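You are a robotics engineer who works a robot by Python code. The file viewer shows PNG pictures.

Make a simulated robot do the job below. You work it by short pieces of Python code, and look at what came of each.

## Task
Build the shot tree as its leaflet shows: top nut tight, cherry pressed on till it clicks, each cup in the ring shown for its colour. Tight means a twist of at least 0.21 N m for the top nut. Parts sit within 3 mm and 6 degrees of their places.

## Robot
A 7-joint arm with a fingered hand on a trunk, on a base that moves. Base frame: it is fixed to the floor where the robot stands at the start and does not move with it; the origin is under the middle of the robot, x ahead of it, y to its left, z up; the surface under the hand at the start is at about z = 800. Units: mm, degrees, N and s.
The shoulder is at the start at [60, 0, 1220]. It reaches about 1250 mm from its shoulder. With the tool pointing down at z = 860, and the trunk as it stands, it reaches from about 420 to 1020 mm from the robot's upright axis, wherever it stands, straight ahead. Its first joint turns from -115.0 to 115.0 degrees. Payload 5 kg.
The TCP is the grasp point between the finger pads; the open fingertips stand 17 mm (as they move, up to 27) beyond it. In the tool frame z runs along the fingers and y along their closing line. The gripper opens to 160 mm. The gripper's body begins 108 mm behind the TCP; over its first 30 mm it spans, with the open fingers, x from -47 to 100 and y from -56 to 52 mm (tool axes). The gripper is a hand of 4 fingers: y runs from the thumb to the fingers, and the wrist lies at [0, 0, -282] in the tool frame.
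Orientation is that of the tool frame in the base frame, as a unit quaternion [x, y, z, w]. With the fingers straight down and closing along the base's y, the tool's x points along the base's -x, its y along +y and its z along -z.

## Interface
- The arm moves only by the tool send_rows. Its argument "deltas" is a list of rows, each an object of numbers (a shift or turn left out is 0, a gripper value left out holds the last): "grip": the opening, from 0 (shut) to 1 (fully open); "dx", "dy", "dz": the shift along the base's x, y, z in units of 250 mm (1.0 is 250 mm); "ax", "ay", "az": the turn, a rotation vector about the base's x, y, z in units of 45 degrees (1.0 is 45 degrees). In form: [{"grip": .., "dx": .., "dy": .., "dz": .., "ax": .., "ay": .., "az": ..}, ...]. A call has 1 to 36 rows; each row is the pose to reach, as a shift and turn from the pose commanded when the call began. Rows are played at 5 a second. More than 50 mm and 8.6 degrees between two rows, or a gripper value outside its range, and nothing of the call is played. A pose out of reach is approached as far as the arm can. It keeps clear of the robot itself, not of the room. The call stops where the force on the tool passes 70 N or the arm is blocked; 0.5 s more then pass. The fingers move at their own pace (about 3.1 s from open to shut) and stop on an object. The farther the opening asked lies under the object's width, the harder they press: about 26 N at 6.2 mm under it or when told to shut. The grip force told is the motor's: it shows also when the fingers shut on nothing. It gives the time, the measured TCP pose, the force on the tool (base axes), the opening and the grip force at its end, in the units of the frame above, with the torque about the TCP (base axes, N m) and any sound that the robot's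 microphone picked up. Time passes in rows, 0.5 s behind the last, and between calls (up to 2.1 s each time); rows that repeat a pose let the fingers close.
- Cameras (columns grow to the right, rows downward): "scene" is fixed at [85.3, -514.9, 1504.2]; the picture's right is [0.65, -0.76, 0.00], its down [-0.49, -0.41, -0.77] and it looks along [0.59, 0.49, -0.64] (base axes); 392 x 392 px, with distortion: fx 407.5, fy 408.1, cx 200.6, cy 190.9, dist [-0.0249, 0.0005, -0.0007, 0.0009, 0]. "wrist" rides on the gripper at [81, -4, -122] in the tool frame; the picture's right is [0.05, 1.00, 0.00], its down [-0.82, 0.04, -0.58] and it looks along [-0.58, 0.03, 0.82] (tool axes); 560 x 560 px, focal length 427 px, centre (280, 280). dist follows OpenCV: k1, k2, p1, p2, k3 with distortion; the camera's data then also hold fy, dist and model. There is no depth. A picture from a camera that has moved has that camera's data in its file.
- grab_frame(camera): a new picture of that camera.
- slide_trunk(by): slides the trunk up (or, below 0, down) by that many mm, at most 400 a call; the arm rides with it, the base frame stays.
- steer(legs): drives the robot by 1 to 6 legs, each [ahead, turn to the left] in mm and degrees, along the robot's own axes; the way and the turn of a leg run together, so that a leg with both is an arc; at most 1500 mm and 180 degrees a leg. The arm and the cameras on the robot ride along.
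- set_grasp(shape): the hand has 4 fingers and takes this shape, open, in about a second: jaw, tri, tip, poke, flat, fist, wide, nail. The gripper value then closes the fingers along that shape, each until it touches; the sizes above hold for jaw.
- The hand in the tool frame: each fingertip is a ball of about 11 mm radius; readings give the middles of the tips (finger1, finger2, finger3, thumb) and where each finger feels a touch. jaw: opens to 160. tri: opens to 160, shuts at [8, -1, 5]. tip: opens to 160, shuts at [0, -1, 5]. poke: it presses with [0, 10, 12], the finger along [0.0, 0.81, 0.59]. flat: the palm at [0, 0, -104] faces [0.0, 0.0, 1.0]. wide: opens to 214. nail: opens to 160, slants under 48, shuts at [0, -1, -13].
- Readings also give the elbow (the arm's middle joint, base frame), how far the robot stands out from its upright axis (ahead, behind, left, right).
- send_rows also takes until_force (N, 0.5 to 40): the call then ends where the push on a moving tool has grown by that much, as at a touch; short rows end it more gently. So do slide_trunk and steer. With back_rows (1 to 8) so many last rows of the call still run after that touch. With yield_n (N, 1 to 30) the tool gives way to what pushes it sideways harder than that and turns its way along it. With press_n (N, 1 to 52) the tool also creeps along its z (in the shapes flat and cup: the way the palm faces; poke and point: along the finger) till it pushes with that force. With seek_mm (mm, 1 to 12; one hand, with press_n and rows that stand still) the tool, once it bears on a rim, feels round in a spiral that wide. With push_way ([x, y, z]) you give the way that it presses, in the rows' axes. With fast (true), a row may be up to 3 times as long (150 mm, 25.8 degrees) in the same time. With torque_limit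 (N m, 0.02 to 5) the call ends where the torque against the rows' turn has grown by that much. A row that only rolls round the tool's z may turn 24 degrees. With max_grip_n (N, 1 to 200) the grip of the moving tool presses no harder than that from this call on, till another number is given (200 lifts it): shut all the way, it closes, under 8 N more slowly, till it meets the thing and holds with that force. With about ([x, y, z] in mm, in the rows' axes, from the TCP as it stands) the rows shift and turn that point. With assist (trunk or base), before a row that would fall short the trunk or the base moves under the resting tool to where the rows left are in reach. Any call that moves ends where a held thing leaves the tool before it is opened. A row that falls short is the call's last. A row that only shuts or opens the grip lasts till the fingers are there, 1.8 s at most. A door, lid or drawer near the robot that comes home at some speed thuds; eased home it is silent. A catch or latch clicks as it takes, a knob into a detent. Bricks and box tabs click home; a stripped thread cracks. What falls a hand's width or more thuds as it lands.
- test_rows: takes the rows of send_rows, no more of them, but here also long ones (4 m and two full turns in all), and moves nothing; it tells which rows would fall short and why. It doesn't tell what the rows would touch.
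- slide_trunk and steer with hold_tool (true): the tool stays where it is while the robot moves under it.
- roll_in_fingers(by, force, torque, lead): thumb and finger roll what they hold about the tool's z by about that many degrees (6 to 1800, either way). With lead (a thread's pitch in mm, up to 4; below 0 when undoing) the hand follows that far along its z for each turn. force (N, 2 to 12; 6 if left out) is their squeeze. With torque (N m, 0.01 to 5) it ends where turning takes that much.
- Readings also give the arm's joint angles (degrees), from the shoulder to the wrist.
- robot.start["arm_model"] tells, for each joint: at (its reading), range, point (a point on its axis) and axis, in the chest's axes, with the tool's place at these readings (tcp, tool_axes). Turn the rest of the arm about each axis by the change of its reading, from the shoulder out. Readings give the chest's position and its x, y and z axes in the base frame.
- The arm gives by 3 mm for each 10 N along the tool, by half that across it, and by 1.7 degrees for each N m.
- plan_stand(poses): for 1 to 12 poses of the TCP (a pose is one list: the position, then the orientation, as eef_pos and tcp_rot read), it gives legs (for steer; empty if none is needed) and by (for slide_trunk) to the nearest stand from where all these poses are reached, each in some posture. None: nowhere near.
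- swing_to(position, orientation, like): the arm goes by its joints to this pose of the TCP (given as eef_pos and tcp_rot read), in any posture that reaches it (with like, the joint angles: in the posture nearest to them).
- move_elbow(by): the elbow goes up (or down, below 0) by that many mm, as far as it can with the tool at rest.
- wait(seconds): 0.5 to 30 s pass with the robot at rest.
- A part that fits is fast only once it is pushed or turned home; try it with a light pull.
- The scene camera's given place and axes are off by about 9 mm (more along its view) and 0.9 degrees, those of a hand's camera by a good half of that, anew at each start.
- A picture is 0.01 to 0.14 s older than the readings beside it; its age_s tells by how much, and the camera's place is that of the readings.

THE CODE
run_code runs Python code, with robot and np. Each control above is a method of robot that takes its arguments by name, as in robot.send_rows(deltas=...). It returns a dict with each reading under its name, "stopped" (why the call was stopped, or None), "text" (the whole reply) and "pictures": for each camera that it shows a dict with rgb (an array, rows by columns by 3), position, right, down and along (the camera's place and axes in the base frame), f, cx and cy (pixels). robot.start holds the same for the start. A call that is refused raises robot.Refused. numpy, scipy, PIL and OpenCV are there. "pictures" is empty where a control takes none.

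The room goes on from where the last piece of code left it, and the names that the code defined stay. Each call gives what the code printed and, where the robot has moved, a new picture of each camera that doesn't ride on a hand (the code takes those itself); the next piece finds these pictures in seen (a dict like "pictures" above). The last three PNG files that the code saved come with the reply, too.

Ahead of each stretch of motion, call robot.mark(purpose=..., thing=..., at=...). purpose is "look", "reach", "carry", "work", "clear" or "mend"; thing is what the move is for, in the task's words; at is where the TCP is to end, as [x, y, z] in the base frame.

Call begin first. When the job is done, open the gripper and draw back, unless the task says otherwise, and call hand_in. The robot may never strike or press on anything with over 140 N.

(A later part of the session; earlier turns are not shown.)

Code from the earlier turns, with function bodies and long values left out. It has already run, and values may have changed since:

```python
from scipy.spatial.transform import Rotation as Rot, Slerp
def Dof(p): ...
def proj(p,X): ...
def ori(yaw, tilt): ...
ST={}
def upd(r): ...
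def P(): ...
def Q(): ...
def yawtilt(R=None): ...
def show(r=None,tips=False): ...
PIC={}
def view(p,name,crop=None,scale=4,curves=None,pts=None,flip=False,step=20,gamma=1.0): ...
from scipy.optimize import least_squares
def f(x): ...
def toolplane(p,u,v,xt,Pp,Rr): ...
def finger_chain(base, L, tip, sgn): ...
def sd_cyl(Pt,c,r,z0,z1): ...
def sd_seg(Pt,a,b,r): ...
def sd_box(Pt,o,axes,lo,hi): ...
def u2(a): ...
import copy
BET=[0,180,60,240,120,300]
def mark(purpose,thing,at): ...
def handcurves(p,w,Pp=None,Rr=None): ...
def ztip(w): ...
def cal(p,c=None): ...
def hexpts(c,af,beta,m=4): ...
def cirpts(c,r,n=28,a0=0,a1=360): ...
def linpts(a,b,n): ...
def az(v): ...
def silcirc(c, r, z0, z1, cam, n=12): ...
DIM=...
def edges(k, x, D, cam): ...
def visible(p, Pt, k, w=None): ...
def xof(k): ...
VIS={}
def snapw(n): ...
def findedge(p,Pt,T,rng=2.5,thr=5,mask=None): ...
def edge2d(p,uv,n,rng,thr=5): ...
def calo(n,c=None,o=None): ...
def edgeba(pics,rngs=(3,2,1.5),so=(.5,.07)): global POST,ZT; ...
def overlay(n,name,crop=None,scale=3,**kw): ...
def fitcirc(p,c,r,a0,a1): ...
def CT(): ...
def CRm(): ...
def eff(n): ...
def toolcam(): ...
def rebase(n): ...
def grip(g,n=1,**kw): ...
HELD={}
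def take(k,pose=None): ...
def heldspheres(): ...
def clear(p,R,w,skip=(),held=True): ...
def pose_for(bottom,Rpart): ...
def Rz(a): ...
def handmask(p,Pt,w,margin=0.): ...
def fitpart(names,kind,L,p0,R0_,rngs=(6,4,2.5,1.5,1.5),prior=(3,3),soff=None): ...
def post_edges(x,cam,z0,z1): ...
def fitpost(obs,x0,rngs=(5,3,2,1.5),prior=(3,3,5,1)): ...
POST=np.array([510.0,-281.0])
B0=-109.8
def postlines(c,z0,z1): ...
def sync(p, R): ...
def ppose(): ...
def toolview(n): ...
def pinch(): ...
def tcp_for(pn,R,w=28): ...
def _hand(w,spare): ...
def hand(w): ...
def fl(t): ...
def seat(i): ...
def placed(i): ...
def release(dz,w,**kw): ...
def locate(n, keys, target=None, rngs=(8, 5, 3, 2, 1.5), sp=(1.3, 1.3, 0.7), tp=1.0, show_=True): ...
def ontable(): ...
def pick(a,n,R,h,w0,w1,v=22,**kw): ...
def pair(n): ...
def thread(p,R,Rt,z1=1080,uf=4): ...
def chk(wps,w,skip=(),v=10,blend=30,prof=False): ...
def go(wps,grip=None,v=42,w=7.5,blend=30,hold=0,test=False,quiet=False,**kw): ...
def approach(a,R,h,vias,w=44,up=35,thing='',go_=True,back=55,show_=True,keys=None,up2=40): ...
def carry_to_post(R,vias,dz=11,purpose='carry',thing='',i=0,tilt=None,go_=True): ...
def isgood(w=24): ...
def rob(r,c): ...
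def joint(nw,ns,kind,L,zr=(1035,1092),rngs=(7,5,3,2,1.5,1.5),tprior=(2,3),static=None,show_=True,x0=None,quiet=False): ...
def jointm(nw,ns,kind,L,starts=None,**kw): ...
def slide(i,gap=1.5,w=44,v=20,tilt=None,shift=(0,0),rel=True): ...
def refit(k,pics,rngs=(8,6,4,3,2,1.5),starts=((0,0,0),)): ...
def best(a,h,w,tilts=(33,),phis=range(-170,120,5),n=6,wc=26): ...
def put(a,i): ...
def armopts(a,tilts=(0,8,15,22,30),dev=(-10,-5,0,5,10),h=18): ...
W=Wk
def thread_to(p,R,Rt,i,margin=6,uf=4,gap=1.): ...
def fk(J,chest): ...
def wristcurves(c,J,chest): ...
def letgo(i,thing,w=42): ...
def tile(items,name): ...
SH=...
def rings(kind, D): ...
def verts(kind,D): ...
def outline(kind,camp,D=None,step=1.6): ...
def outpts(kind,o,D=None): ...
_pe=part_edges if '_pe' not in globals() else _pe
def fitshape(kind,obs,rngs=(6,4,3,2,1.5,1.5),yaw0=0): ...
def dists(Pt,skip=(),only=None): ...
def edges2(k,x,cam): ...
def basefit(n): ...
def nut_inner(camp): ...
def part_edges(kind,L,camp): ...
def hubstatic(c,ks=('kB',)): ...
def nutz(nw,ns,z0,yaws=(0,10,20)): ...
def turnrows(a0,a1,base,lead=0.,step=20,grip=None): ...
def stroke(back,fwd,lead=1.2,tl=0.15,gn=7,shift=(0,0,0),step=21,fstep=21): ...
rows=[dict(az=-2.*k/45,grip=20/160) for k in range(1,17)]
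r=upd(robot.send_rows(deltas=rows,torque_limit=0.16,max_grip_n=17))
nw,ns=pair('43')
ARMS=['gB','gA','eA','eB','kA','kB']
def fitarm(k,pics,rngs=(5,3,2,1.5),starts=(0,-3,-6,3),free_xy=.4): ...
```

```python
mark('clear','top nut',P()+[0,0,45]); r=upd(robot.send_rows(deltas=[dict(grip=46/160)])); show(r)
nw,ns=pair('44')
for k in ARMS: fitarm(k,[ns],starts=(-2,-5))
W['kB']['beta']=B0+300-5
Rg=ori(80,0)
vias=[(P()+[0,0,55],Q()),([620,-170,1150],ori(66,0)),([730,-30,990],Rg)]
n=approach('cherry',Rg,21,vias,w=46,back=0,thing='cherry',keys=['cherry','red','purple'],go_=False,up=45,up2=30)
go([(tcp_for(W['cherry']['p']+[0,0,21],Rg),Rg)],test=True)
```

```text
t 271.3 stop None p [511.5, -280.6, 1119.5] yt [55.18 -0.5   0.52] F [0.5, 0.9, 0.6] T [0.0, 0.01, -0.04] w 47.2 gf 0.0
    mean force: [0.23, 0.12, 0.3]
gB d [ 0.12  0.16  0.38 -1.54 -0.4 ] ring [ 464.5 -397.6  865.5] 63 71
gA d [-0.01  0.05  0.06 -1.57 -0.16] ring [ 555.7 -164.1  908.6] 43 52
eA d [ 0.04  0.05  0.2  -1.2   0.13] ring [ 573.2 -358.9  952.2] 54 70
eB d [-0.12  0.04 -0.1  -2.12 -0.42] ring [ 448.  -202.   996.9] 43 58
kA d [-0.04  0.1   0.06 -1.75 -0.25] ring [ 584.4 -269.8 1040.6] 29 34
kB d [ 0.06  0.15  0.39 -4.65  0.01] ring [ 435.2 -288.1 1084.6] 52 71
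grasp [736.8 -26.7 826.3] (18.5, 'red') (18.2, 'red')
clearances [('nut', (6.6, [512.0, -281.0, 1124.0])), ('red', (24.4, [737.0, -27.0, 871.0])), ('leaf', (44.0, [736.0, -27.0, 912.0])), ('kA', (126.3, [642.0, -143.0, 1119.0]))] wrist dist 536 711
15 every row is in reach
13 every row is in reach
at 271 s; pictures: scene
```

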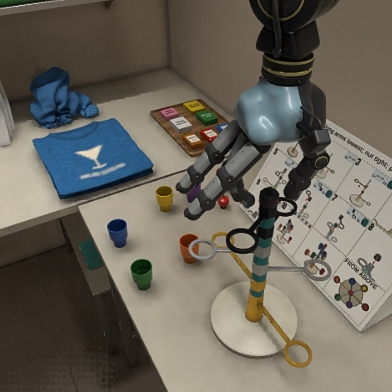

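```python
n=approach('cherry',Rg,23.5,vias,w=46,back=0,thing='cherry',keys=['cherry','purple'],up=45,up2=30)
```

```text
grasp [736.8 -26.7 828.8] (18.6, 'red') (18.3, 'red')
clearances [('nut', (6.6, [512.0, -281.0, 1124.0])), ('red', (25.2, [737.0, -27.0, 874.0])), ('leaf', (45.0, [736.0, -27.0, 914.0])), ('kA', (128.4, [646.0, -137.0, 1113.0]))] wrist dist 536 710
15 every row is in reach
t 274.8 stop None p [735.8, -24.3, 872.7] yt [7.986e+01 1.600e-01 1.000e-02] F [0.5, 0.0, -0.1] T [0.02, -0.02, -0.01] w 47.2 gf 0.0
[-28.7, 73.7, -43.2, 95.7, 72.4, 43.7, 137.7] [503.7, 207.3, 1479.2]
cam [ 0.11 -1.41  0.31  0.51  0.    0.01] target [-0.29 -0.61  0.04] {'cherry': (57, 0.23), 'purple': (115, 0.3)}
at 275 s; pictures: scene, a.png
```

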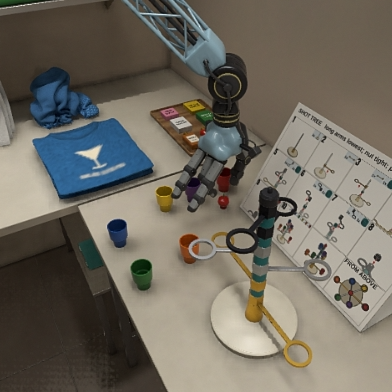

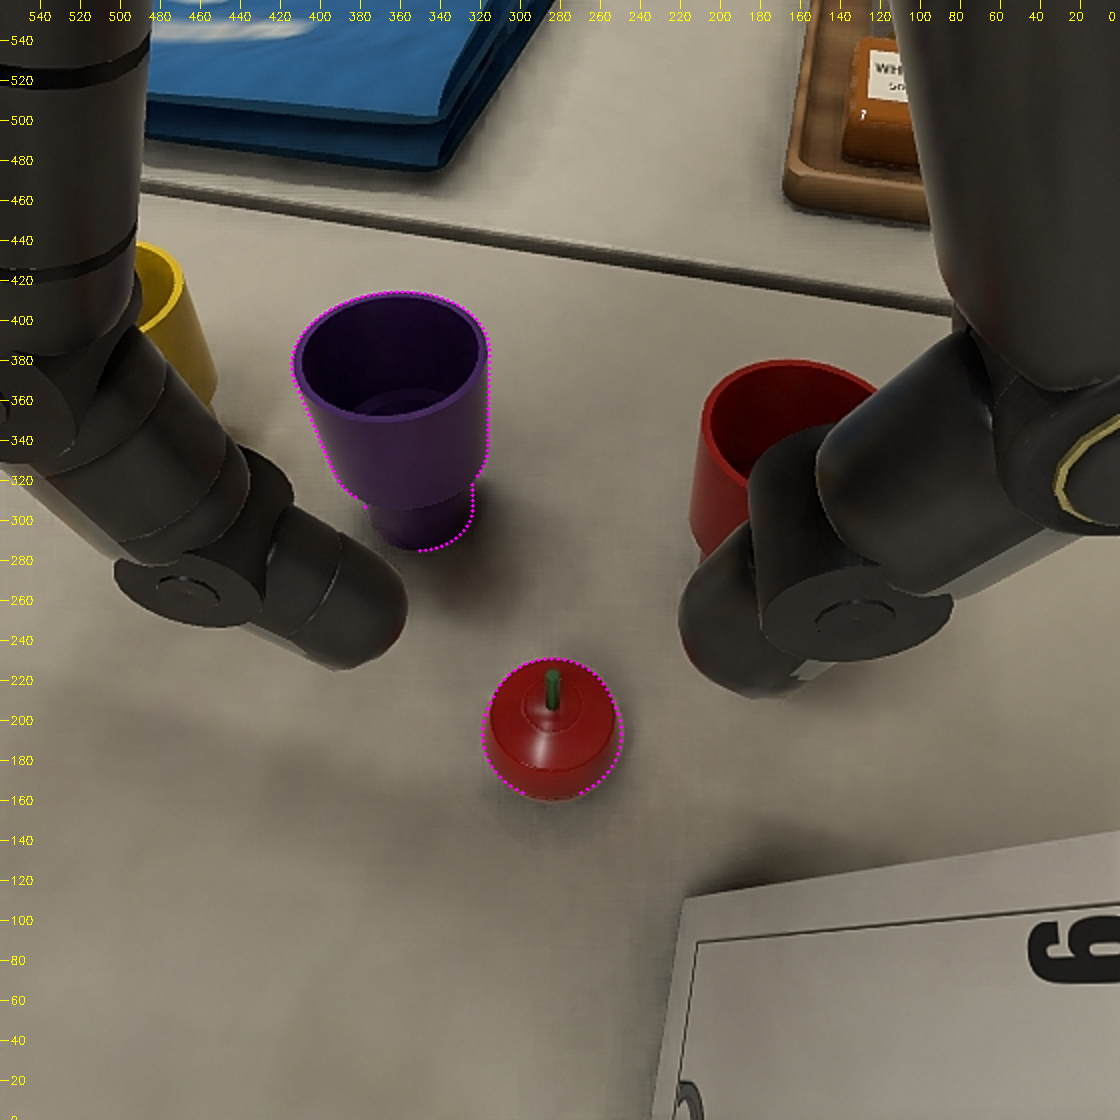

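```python
CUPARM=dict(red='gB',orange='gA',yellow='eA',green='eB',blue='kA',purple='kB')
def cupseat(c): o=W[CUPARM[c]]; return o['p']+u2(o['beta'])*o['L']+[0,0,4-25.5]
Wk=copy.deepcopy(W); W['cherry']['p']=np.r_[POST,1122.]
def ranges(L,th):
    out=[];cur=None
    for ph,d in L:
        if d>=th: cur=[ph,ph,d] if cur is None else [cur[0],ph,max(cur[2],d)]
        elif cur: out.append(tuple(cur)); cur=None
    if cur: out.append(tuple(cur))
    return out
for c_ in ['red','orange','yellow','green','blue','purple']:
    PH=range(-180,180,10)
    L1=[(ph,min(clear(tcp_for(W[c_]['p']+[0,0,48+dz],ori(ph,0)),ori(ph,0),62,(c_,),False)[0] for dz in(0,40))) for ph in PH]
    L2=[(ph,min(clear(tcp_for(cupseat(c_)+[0,0,48+dz],ori(ph,0)),ori(ph,0),62,(c_,CUPARM[c_]),False)[0] for dz in(0,20,40))) for ph in PH]
    print(c_,np.round(cupseat(c_)),'pick',ranges(L1,14),'place',ranges(L2,14)); W[c_]['p']=cupseat(c_)
W=Wk
```

```text
red [ 468. -399.  838.] pick [(-80, 30, 48.2), (110, 140, 26.9)] place [(-180, -140, 34.9), (20, 90, 31.2), (140, 170, 26.4)]
orange [ 552. -163.  882.] pick [(-120, -40, 43.0), (120, 130, 26.4)] place [(-110, -90, 25.0), (-40, -10, 24.2)]
yellow [ 575. -357.  926.] pick [(-180, -160, 40.0), (-70, 20, 41.2), (120, 170, 53.6)] place [(-110, -90, 21.3), (90, 130, 26.5)]
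green [ 445. -205.  970.] pick [(-180, -160, 41.3), (-130, -130, 17.7), (-100, -60, 62.4), (20, 170, 58.1)] place [(-80, -50, 26.5), (70, 90, 21.3)]
blue [ 584. -268. 1014.] pick [(-180, 170, 146.7)] place [(-180, -120, 27.3), (-40, -10, 21.4), (30, 30, 18.2), (170, 170, 18.3)]
purple [ 435. -288. 1058.] pick [(-180, 170, 111.3)] place [(-180, -130, 50.0), (-40, 50, 56.0), (140, 170, 48.7)]
at 275 s; pictures: none, as the robot has not moved
```

```python
locate(n,['cherry','purple'],'cherry',rngs=(3,2,1.5),tp=.7,show_=False)
pg=pick('cherry',n,Rg,23,46,21,max_grip_n=12)
if isgood(27):
    W['cherry']['beta']=80; take('cherry',(pg,Rg)); HELD['t']=HELD['t']+[0,0,-1.]
    pt,Rt=pose_for(np.r_[POST,1130.3+13],Rz(-150))
    wp=[(P()+[-3,0,110],ori(84,0)),([650,-120,1110],ori(140,0)),(pt+[35,35,18],ori(-158,0)),(pt,Rt)]
    chk(wp,28)
    if go(wp,test=True):
        mark('carry','cherry',pt-[0,0,21]); go(wp); print(ST['joint angles'],ST['elbow'])
        nw,ns=pair('45'); PIC[nw]['w']=PIC[ns]['w']=29
        view(PIC[nw],'a.png',(170,100,410,340),4,flip=True,gamma=.6); view(PIC[ns],'b.png',(230,130,320,230),9,gamma=.6)
```

```text
cam [ 0.09 -1.75  0.19  0.59  0.01  0.  ] target [-0.01 -0.13  0.04] {'cherry': (57, 0.23), 'purple': (115, 0.3)}
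rebase by [-0.66 -3.41  0.72]
step [  1.4   0.3 -45.1] (18.2, 'leaf') (18.9, 'leaf')
t 277.5 stop None p [736.8, -24.2, 828.7] yt [79.86 -0.21 -0.42] F [0.5, -0.4, -0.3] T [0.04, 0.03, 0.02] w 27.1 gf 12.0
    touch: [-, [-0.1, 14.8, 8.2], -, [0.0, -15.7, 5.8]]
   tips [[30.5, 112.0, -3.8], [0.5, 21.7, 6.1], [-29.9, 111.5, -4.7], [-0.7, -23.9, 3.3]] J [-27.9, 77.8, -41.8, 93.0, 75.2, 41.9, 137.0]
clearances [('nut', (9.3, [510.0, -281.0, 1170.0])), ('red', (16.3, [737.0, -24.0, 834.0])), ('kA', (55.3, [665.0, -103.0, 1079.0])), ('leaf', (62.7, [732.0, -26.0, 933.0]))] wrist dist 537 721
21 every row is in reach
t 282.2 stop None p [511.2, -281.5, 1170.8] yt [-1.4973e+02 -5.0000e-02  2.5000e-01] F [0.6, 0.2, -0.5] T [0.02, 0.03, -0.01] w 27.0 gf 11.8
    touch: [-, [0.2, 14.7, 8.2], -, [0.1, -16.5, 6.2]]
[-0.8, 28.8, -39.3, 122.7, 29.7, 37.8, 0.8] [330.9, -21.1, 1791.6]
at 282 s; pictures: scene, a.png, b.png
```

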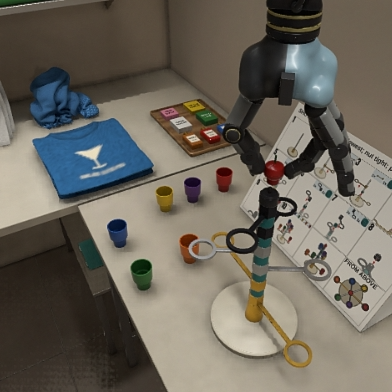

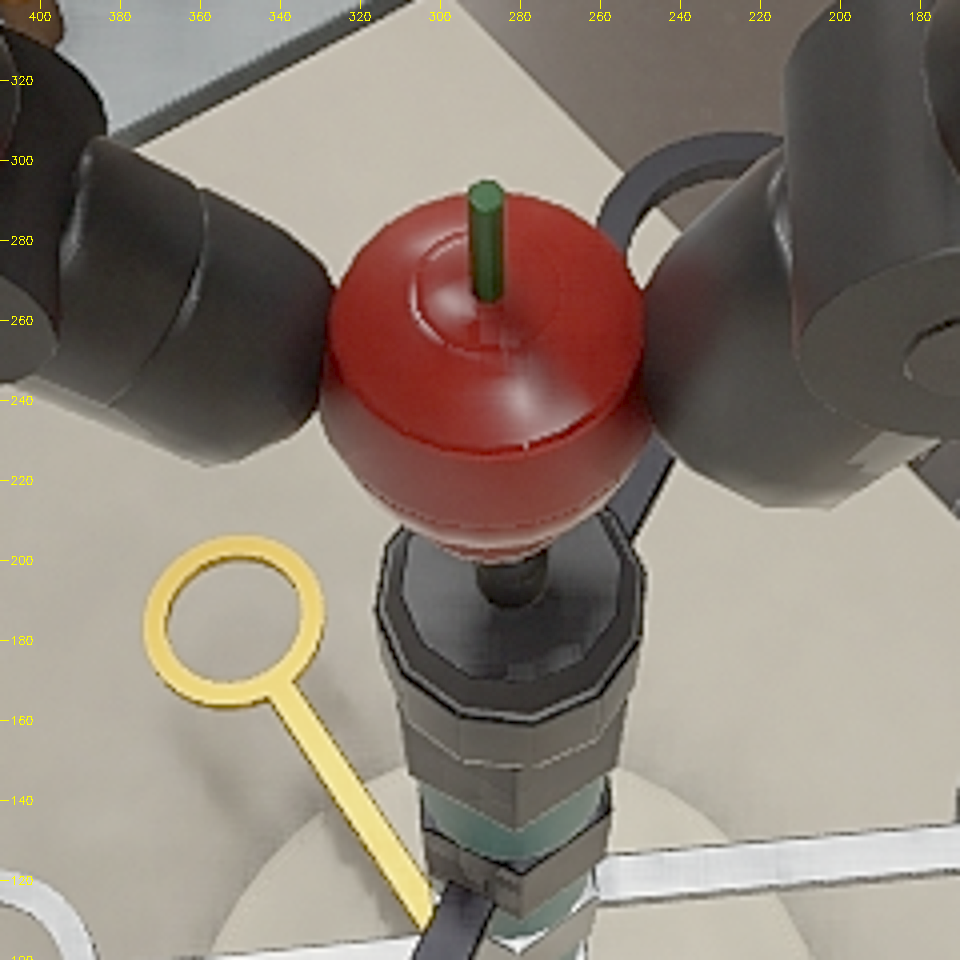

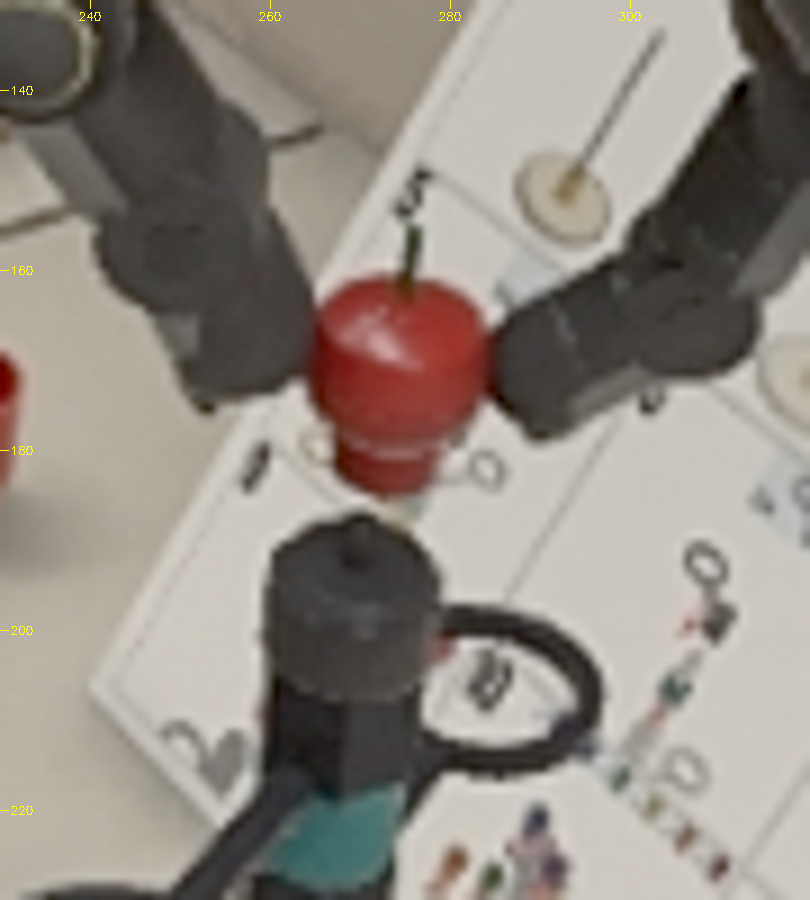

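```python
def part_edges(kind,L,camp):
    if kind in SH:
        E,T=outpts(kind,outline(kind,camp)); near=np.linalg.norm(camp)<330; a=az(camp); X_=[]
        if kind=='nut' and near: X_=[nut_inner(camp)]
        if kind=='cherry' and near:
            D=SH[kind]; X_=[cirpts(np.array([0,0,D['h3']]),D['r3'],14,a-65,a+65)]+[linpts(u2(a+s)*1.35+[0,0,36.5],u2(a+s)*1.35+[0,0,45],8) for s in(-90,90)]
        if kind=='cup' and near:
            D=SH[kind]; X_=[cirpts(np.array([0,0,D['H']]),D['R'],18,a-60,a+60),cirpts(np.array([0,0,D['H']]),D['R']-2,18,a-60,a+60),cirpts(np.array([0,0,D['H']]),D['R']-2,18,a+120,a+240)]
        return np.vstack([E]+[x_[0] for x_ in X_]),np.vstack([T]+[x_[1] for x_ in X_])
    return _pe(kind,L,camp)
def nutstatic(yaw):
    def f(c):
        p=np.r_[POST,1104.]; R=Rz(yaw); camp=R.inv().apply(c['position']-p); E,T=part_edges('nut',0,camp)
        m=(E[:,:2]@camp[:2]/np.linalg.norm(camp[:2])>-5)&((E[:,2]<19)); return p+R.apply(E[m]),R.apply(T[m])
    return f
res=[(joint('w45','s45','cherry',0,static=nutstatic(y_),rngs=(9,6,4,2,1.5),quiet=True),y_) for y_ in(0,5,10,15,20,25)]
print([(round(a[0]),b) for a,b in res]); (sc,x),NY=max(res,key=lambda z:z[0][0])
p2,R2,x=joint('w45','s45','cherry',0,static=nutstatic(NY),rngs=(2,1.5),x0=x)
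```

```text
[(161, 0), (163, 5), (166, 10), (168, 15), (168, 20), (158, 25)]
in hand [ 0.58 -0.2   0.66  0.4  -0.1   0.68] cam [-1.01 -1.94 -0.77 -0.01  0.08  0.02] [(81, 0.15), (49, 0.17)] 78 score 168
part [ 510.07 -283.3  1141.98] off post [ 0.07 -2.3 ] ypr [-1.5045e+02 -1.4000e-01 -1.2000e-01] tcp-reading [-1.58 -2.15 -0.96]
at 282 s; pictures: a.png, b.png
```

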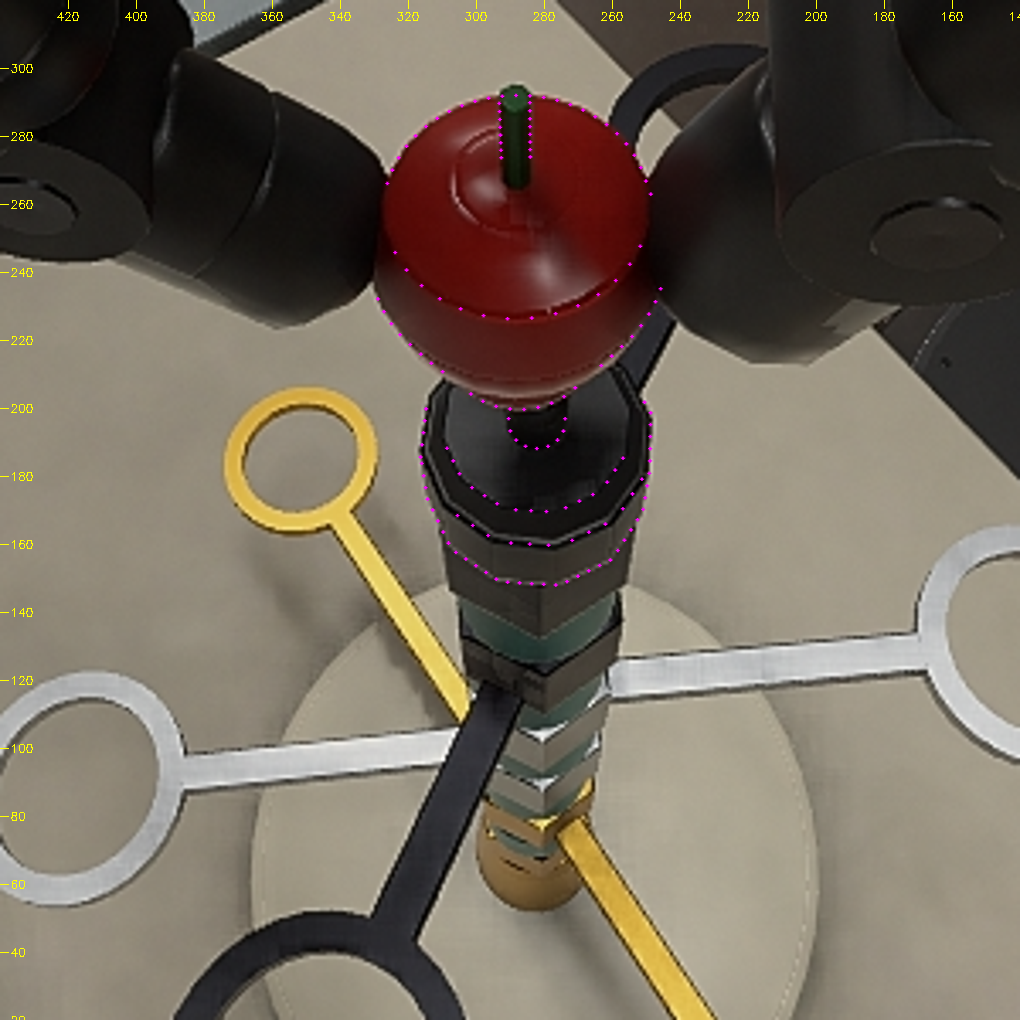

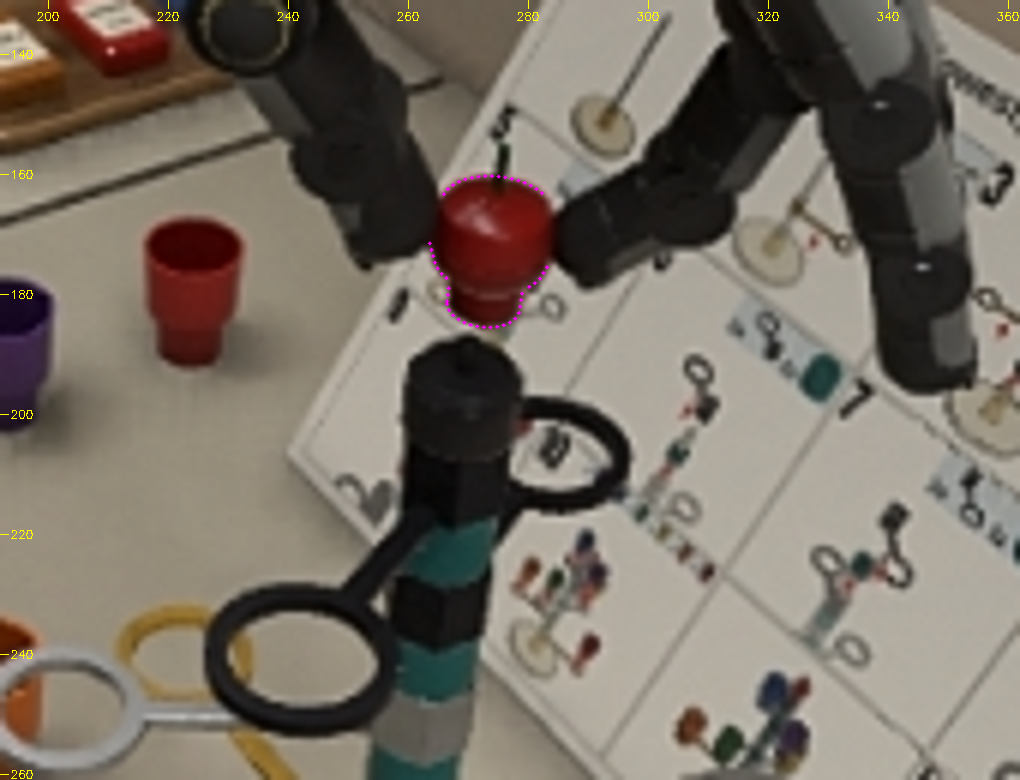

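```python
print(HELD)
print(P(), yawtilt())
print(p2, R2.as_rotvec(degrees=True))
```

```text
{'k': 'cherry', 'o': {'kind': 'cherry', 'p': array([736.53112674, -27.40649345, 800.14911015]), 'yaw': np.float64(4.62094251699494), 'beta': 80}, 't': array([ 0. ,  0. , 27.2]), 'R': Rotation.from_matrix(array([[-1.00000000e+00, -1.11022302e-16,  0.00000000e+00],
                            [-1.11022302e-16,  1.00000000e+00, -0.00000000e+00],
                            [ 0.00000000e+00,  0.00000000e+00, -1.00000000e+00]]))}
[ 511.2 -281.5 1170.8] [-1.4973e+02 -5.0000e-02  2.5000e-01]
[ 510.06684067 -283.30497582 1141.98266231] [-2.30981176e-01  1.06637097e-01 -1.50449679e+02]
at 282 s; pictures: none, as the robot has not moved
```

```python
view(PIC['w45'],'a.png',None,2,flip=True)
view(PIC['s45'],'b.png',None,3)
```

```text
at 282 s; pictures: a.png, b.png
```

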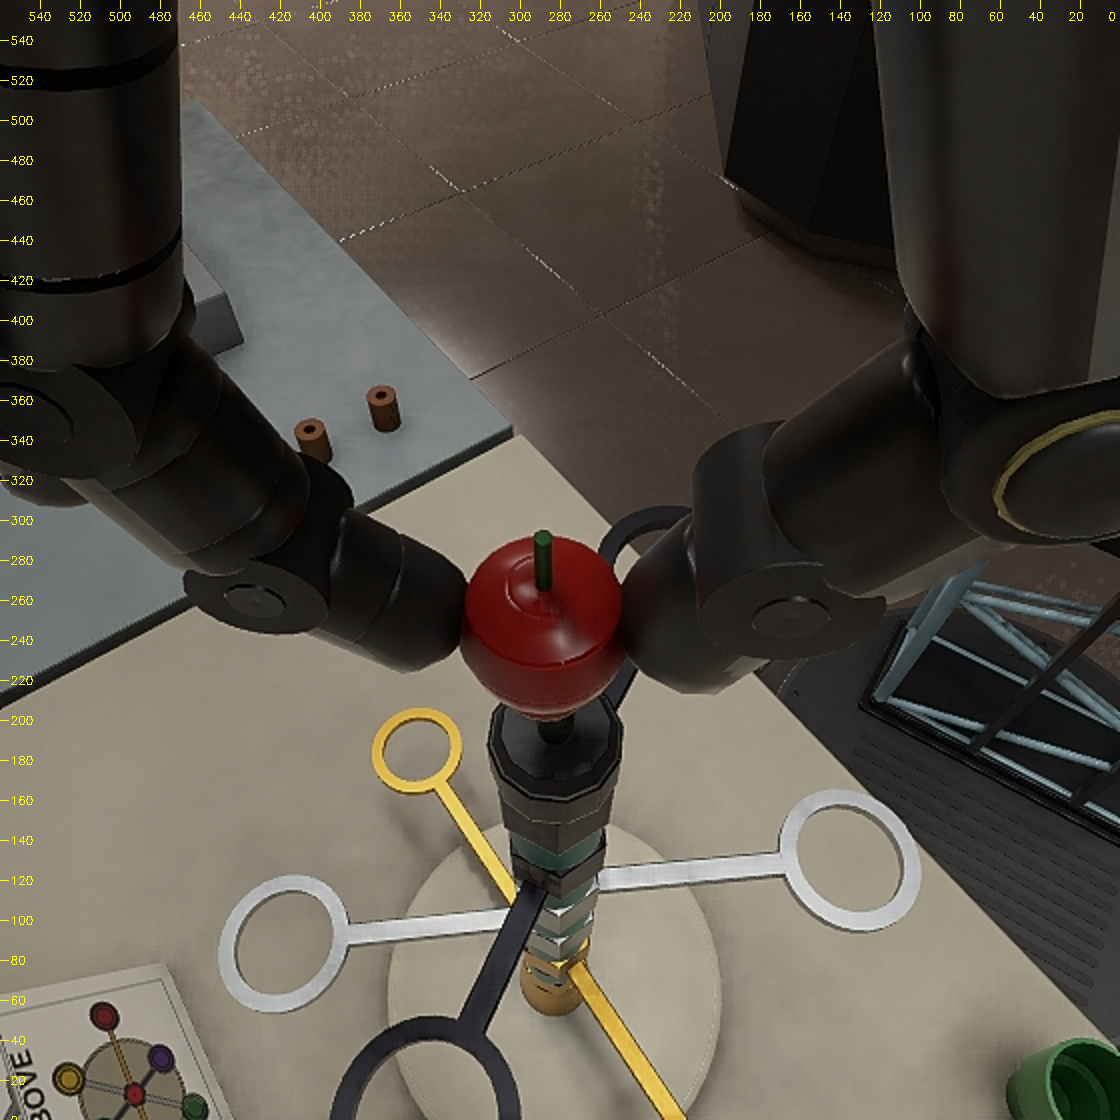

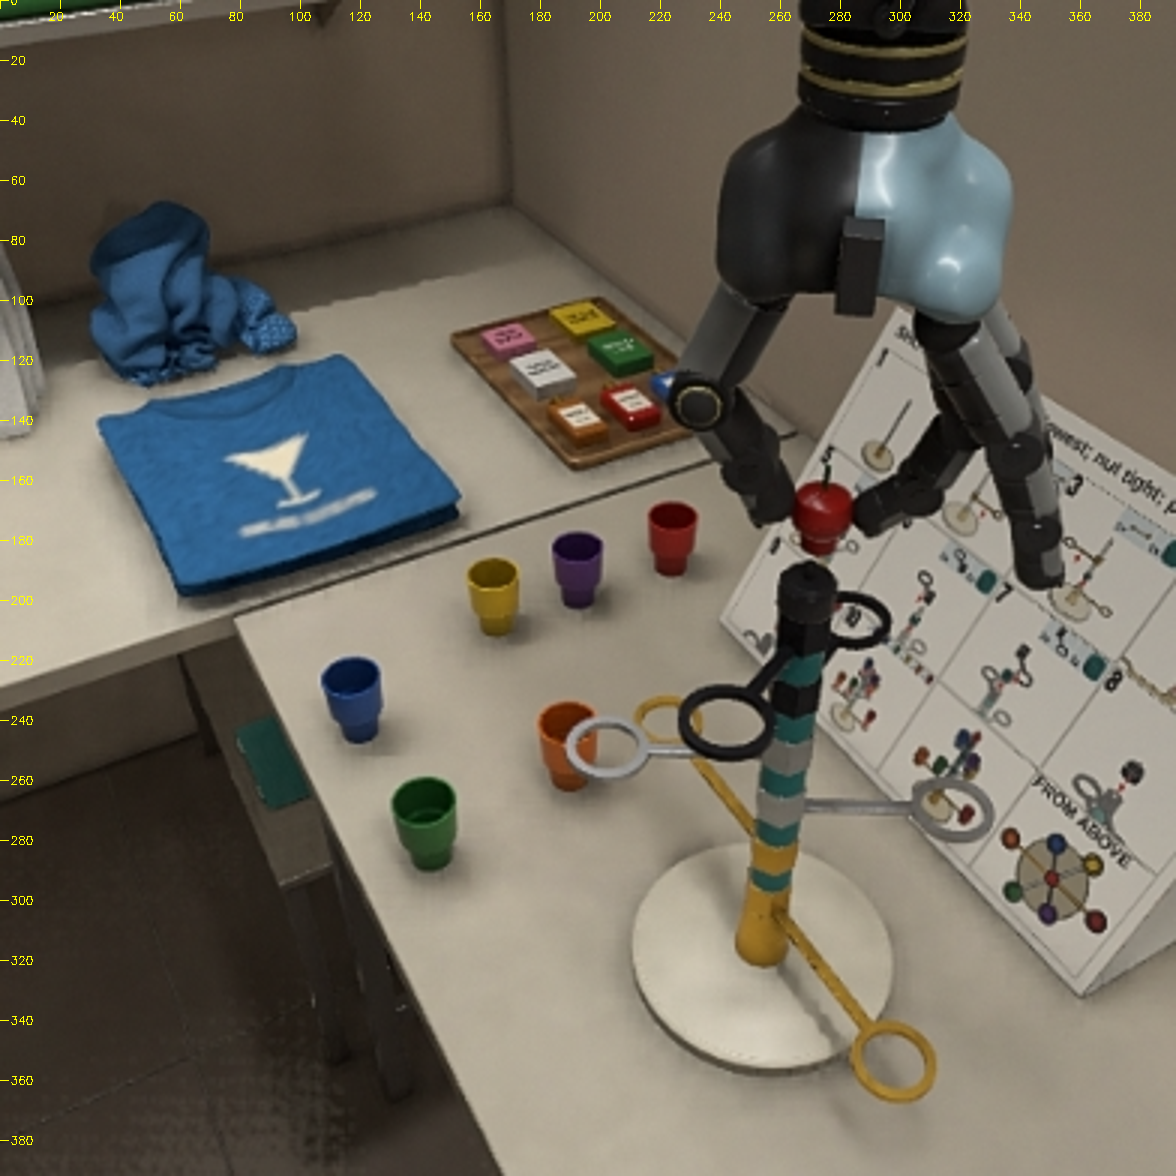

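```python
sync(p2,R2)
Rc=Rot.from_euler('z',R2.as_euler('ZYX')[0])
A=pose_for(np.r_[POST,1133.5],Rc)
print(A[0]-P(), yawtilt(A[1]))
mark('carry','cherry',pose_for(np.r_[POST,1122],Rc)[0])
go([A],v=5)
nw,ns=pair('46')
p3,R3,x3=jointm(nw,ns,'cherry',0,static=nutstatic(NY))
```

```text
[-0.15965298  2.32135352 -8.48019277] [-149.73   -0.19    0.37]
t 283.3 stop None p [510.0, -280.6, 1161.8] yt [-149.87   -0.52    0.26] F [0.3, -0.4, -0.2] T [-0.01, 0.01, 0.01] w 27.0 gf 11.9
    touch: [-, [0.4, 14.9, 8.4], -, [0.0, -16.4, 5.2]]
[172, 171, 172, 171, 172, 171, 171]
in hand [ 2.64 -1.14 -1.06  0.13  0.27  0.31] cam [-1.06 -0.86 -1.56 -0.01  0.01  0.01] [(83, 0.14), (48, 0.14)] 74 score 172
part [ 509.85 -280.54 1134.3 ] off post [-0.15  0.46] ypr [-151.      0.54   -0.21] tcp-reading [-0.91 -0.53  0.25]
at 283 s; pictures: scene, a.png, b.png
```

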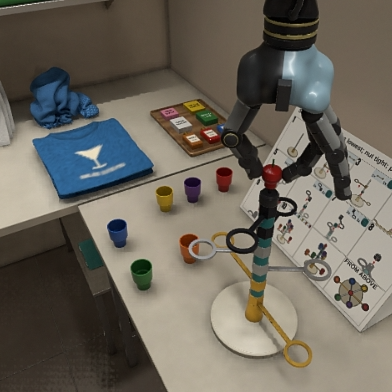

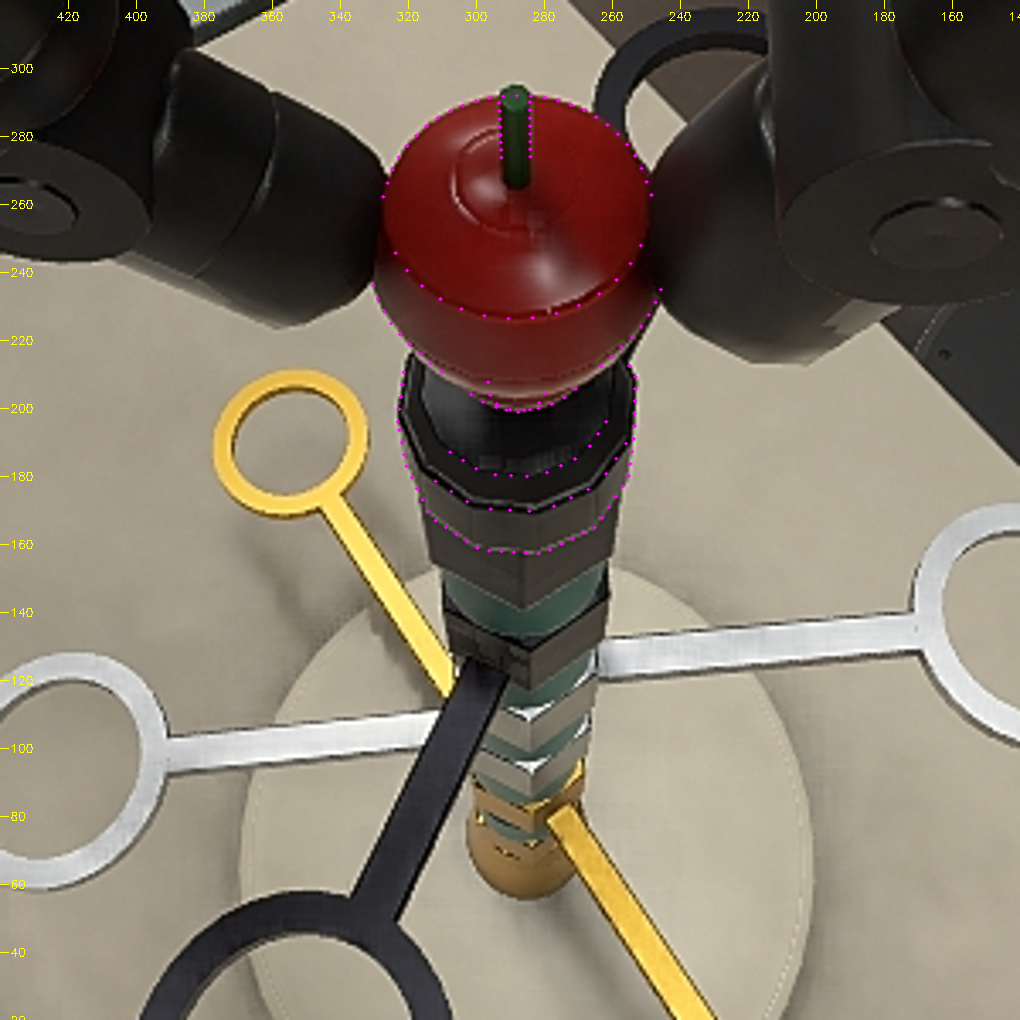

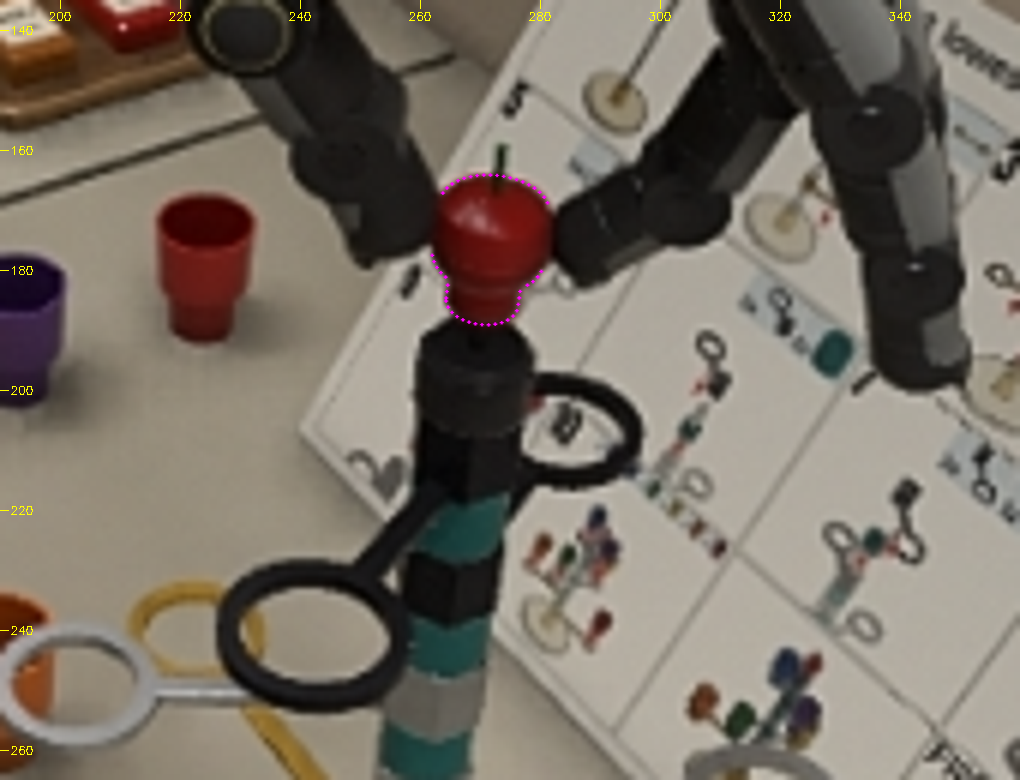

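```python
sync(p3,R3)
p0=P(); d=np.r_[POST-p3[:2],0]*0.7
mark('work','cherry',p0+d+[0,0,-12.3])
r=go([(p0+d+[0,0,-3],Q()),(p0+d+[0,0,-15],Q())],v=3.0,blend=2,until_force=4)
print(ppose()[0], ST['fingertips'])
```

```text
t 285.3 stop stopped in row 7: the force on the tool changed by as much as was asked; the commanded pose now lies on the row's line, as far along as the tool got p [511.5, -279.5, 1151.6] yt [-149.87   -0.52    0.26] F [-0.2, 0.9, 1.4] T [0.01, -0.03, 0.01] w 27.2 gf 11.9
    touch: [-, [0.3, 15.5, 7.6], -, [0.3, -16.1, 5.8]]
    heard: snap
    stopped in row 7: the force on the tool changed by as much as was asked; the commanded pose now lies on the row's line, as far along as the tool got
[ 511.35484986 -279.43998793 1124.0999799 ] [[29.7, 97.0, 3.8], [-0.1, 22.0, 4.8], [-29.0, 96.1, 5.1], [-0.7, -23.9, 3.3]]
at 285 s; pictures: scene
```

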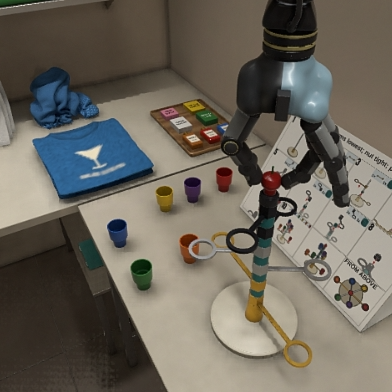

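```python
nw,ns=pair('47')
p4,R4,x4=jointm(nw,ns,'cherry',0,static=nutstatic(NY))
view(PIC[nw],'c.png',(220,140,350,300),6,flip=True,gamma=.6)
```

```text
[148, 148, 148, 149, 148, 149, 148]
in hand [-0.03  0.11  0.46 -0.33 -1.87 -0.24] cam [ 0.11 -1.39 -0.63 -0.05  0.02  0.02] [(80, 0.28), (48, 0.14)] 66 score 148
part [ 509.43 -281.4  1122.33] off post [-0.57 -0.4 ] ypr [-150.95   -1.48    0.17] tcp-reading [-1.91 -1.8  -1.3 ]
at 285 s; pictures: a.png, b.png, c.png
```

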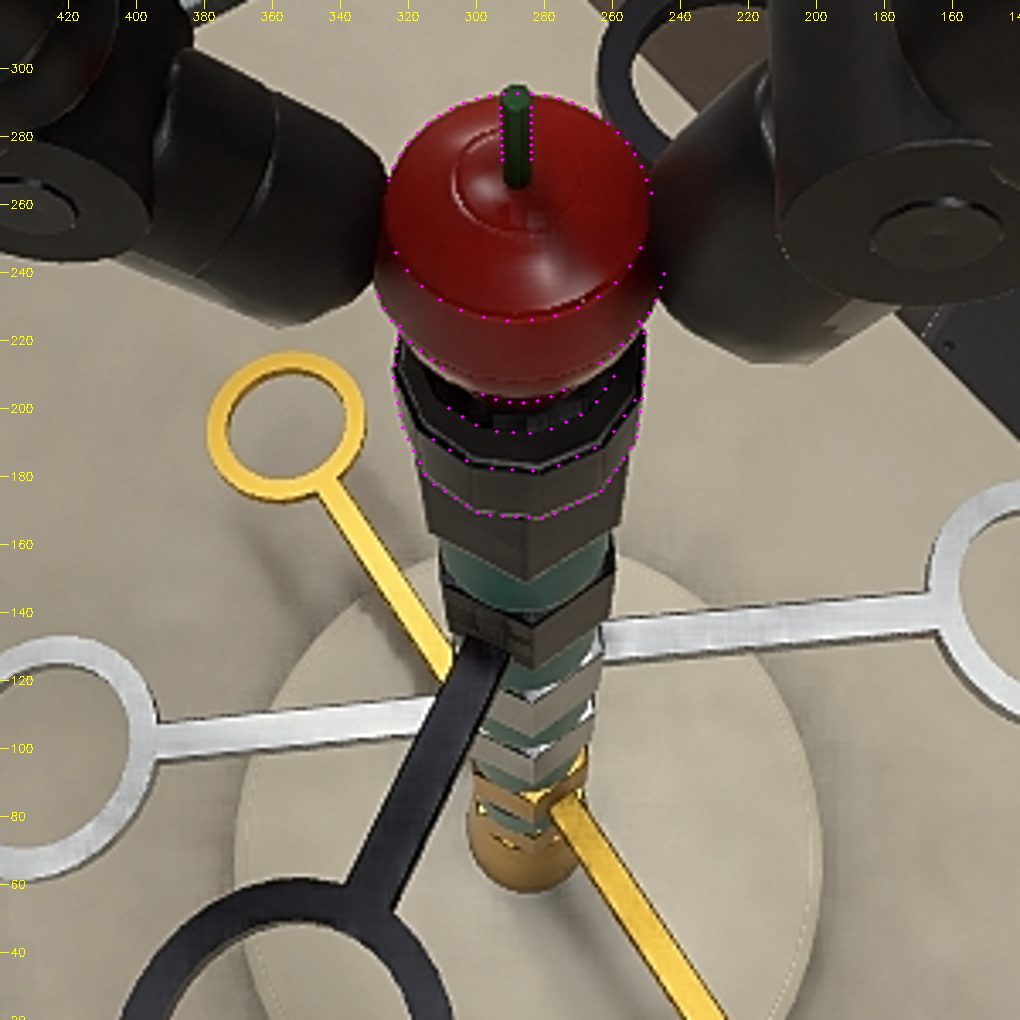

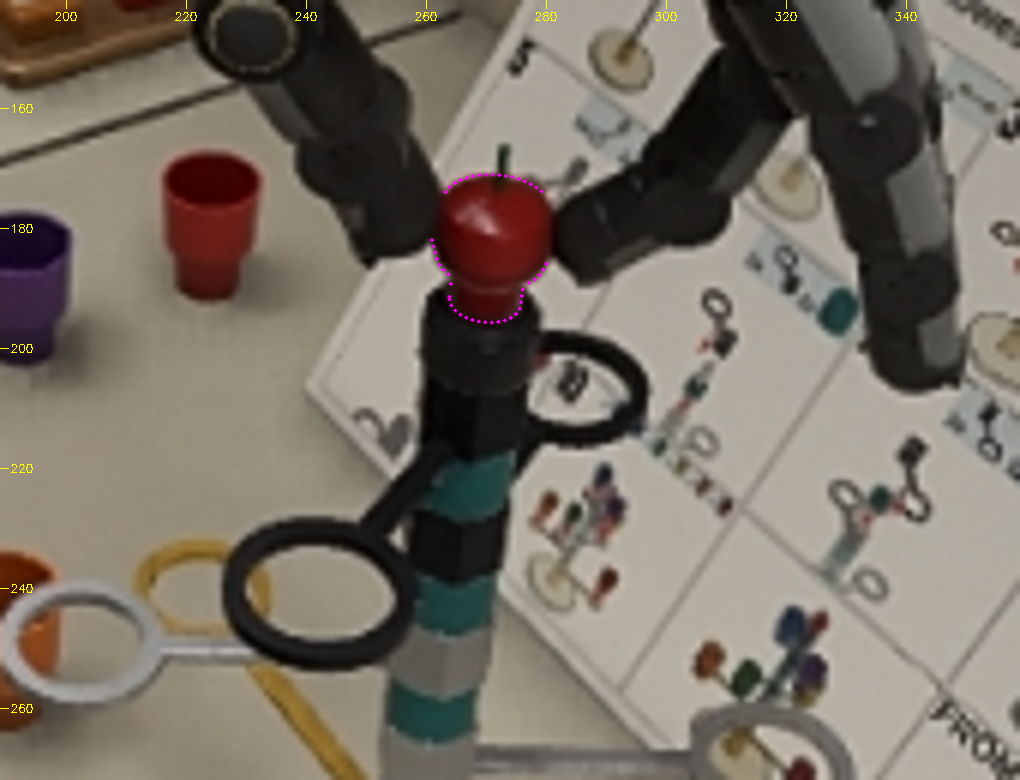

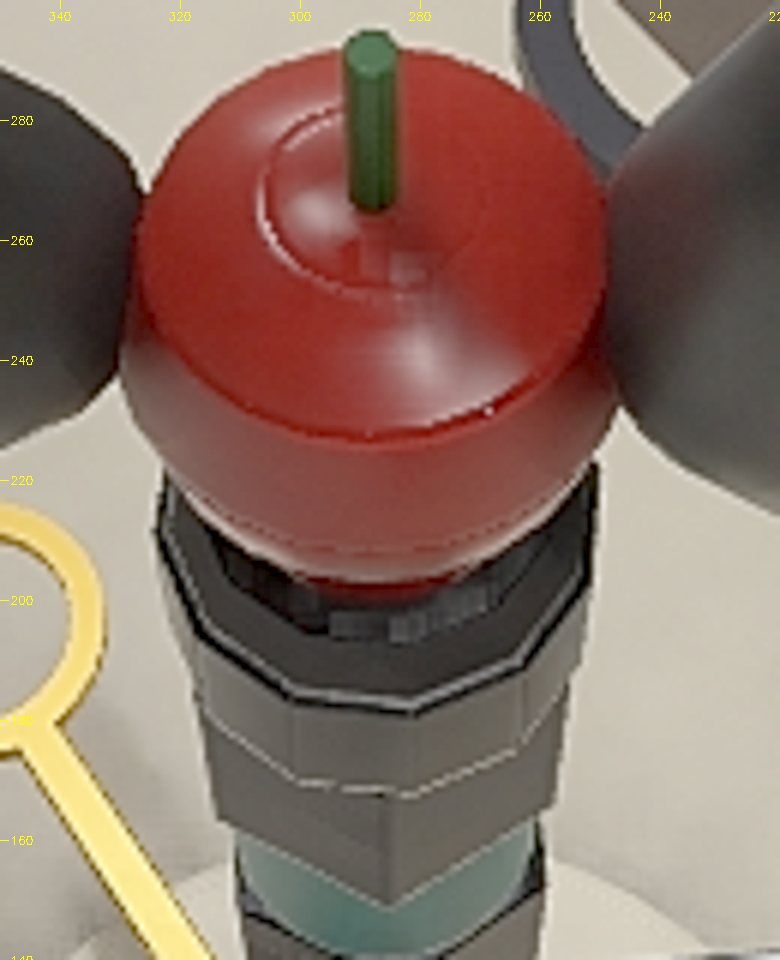

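```python
p0=P()
mark('work','cherry',p0+[0,0,2])
rows=[dict(dz=0.5*(i+1)/250) for i in range(8)]
r=upd(robot.send_rows(deltas=rows,until_force=2.5)); show(r,True)
nw,ns=pair('48')
p5,R5,x5=jointm(nw,ns,'cherry',0,static=nutstatic(NY))
```

```text
t 286.5 stop stopped in row 3: the force on the tool changed by as much as was asked; the commanded pose now lies on the row's line, as far along as the tool got p [511.4, -279.6, 1151.8] yt [-149.87   -0.52    0.26] F [1.0, -0.5, 0.6] T [0.01, -0.02, 0.01] w 27.2 gf 11.9
    touch: [-, [-0.4, 13.2, 7.6], -, [-0.2, -16.5, 5.9]]
    stopped in row 3: the force on the tool changed by as much as was asked; the commanded pose now lies on the row's line, as far along as the tool got
   tips [[29.7, 97.0, 3.8], [-0.1, 22.0, 4.8], [-29.0, 96.1, 5.1], [-0.7, -23.9, 3.3]] J [1.1, 30.2, -37.0, 123.3, 31.9, 35.7, -1.0]
[149, 148, 149, 148, 149, 148, 149]
in hand [ 0.17  0.14  0.77 -0.41 -1.45  0.51] cam [ 0.04 -1.34 -0.58 -0.05  0.02  0.03] [(79, 0.24), (47, 0.14)] 66 score 147
part [ 509.55 -281.37 1122.29] off post [-0.45 -0.37] ypr [-151.71   -1.05    0.25] tcp-reading [-1.87 -1.76 -1.25]
at 286 s; pictures: scene, a.png, b.png
```

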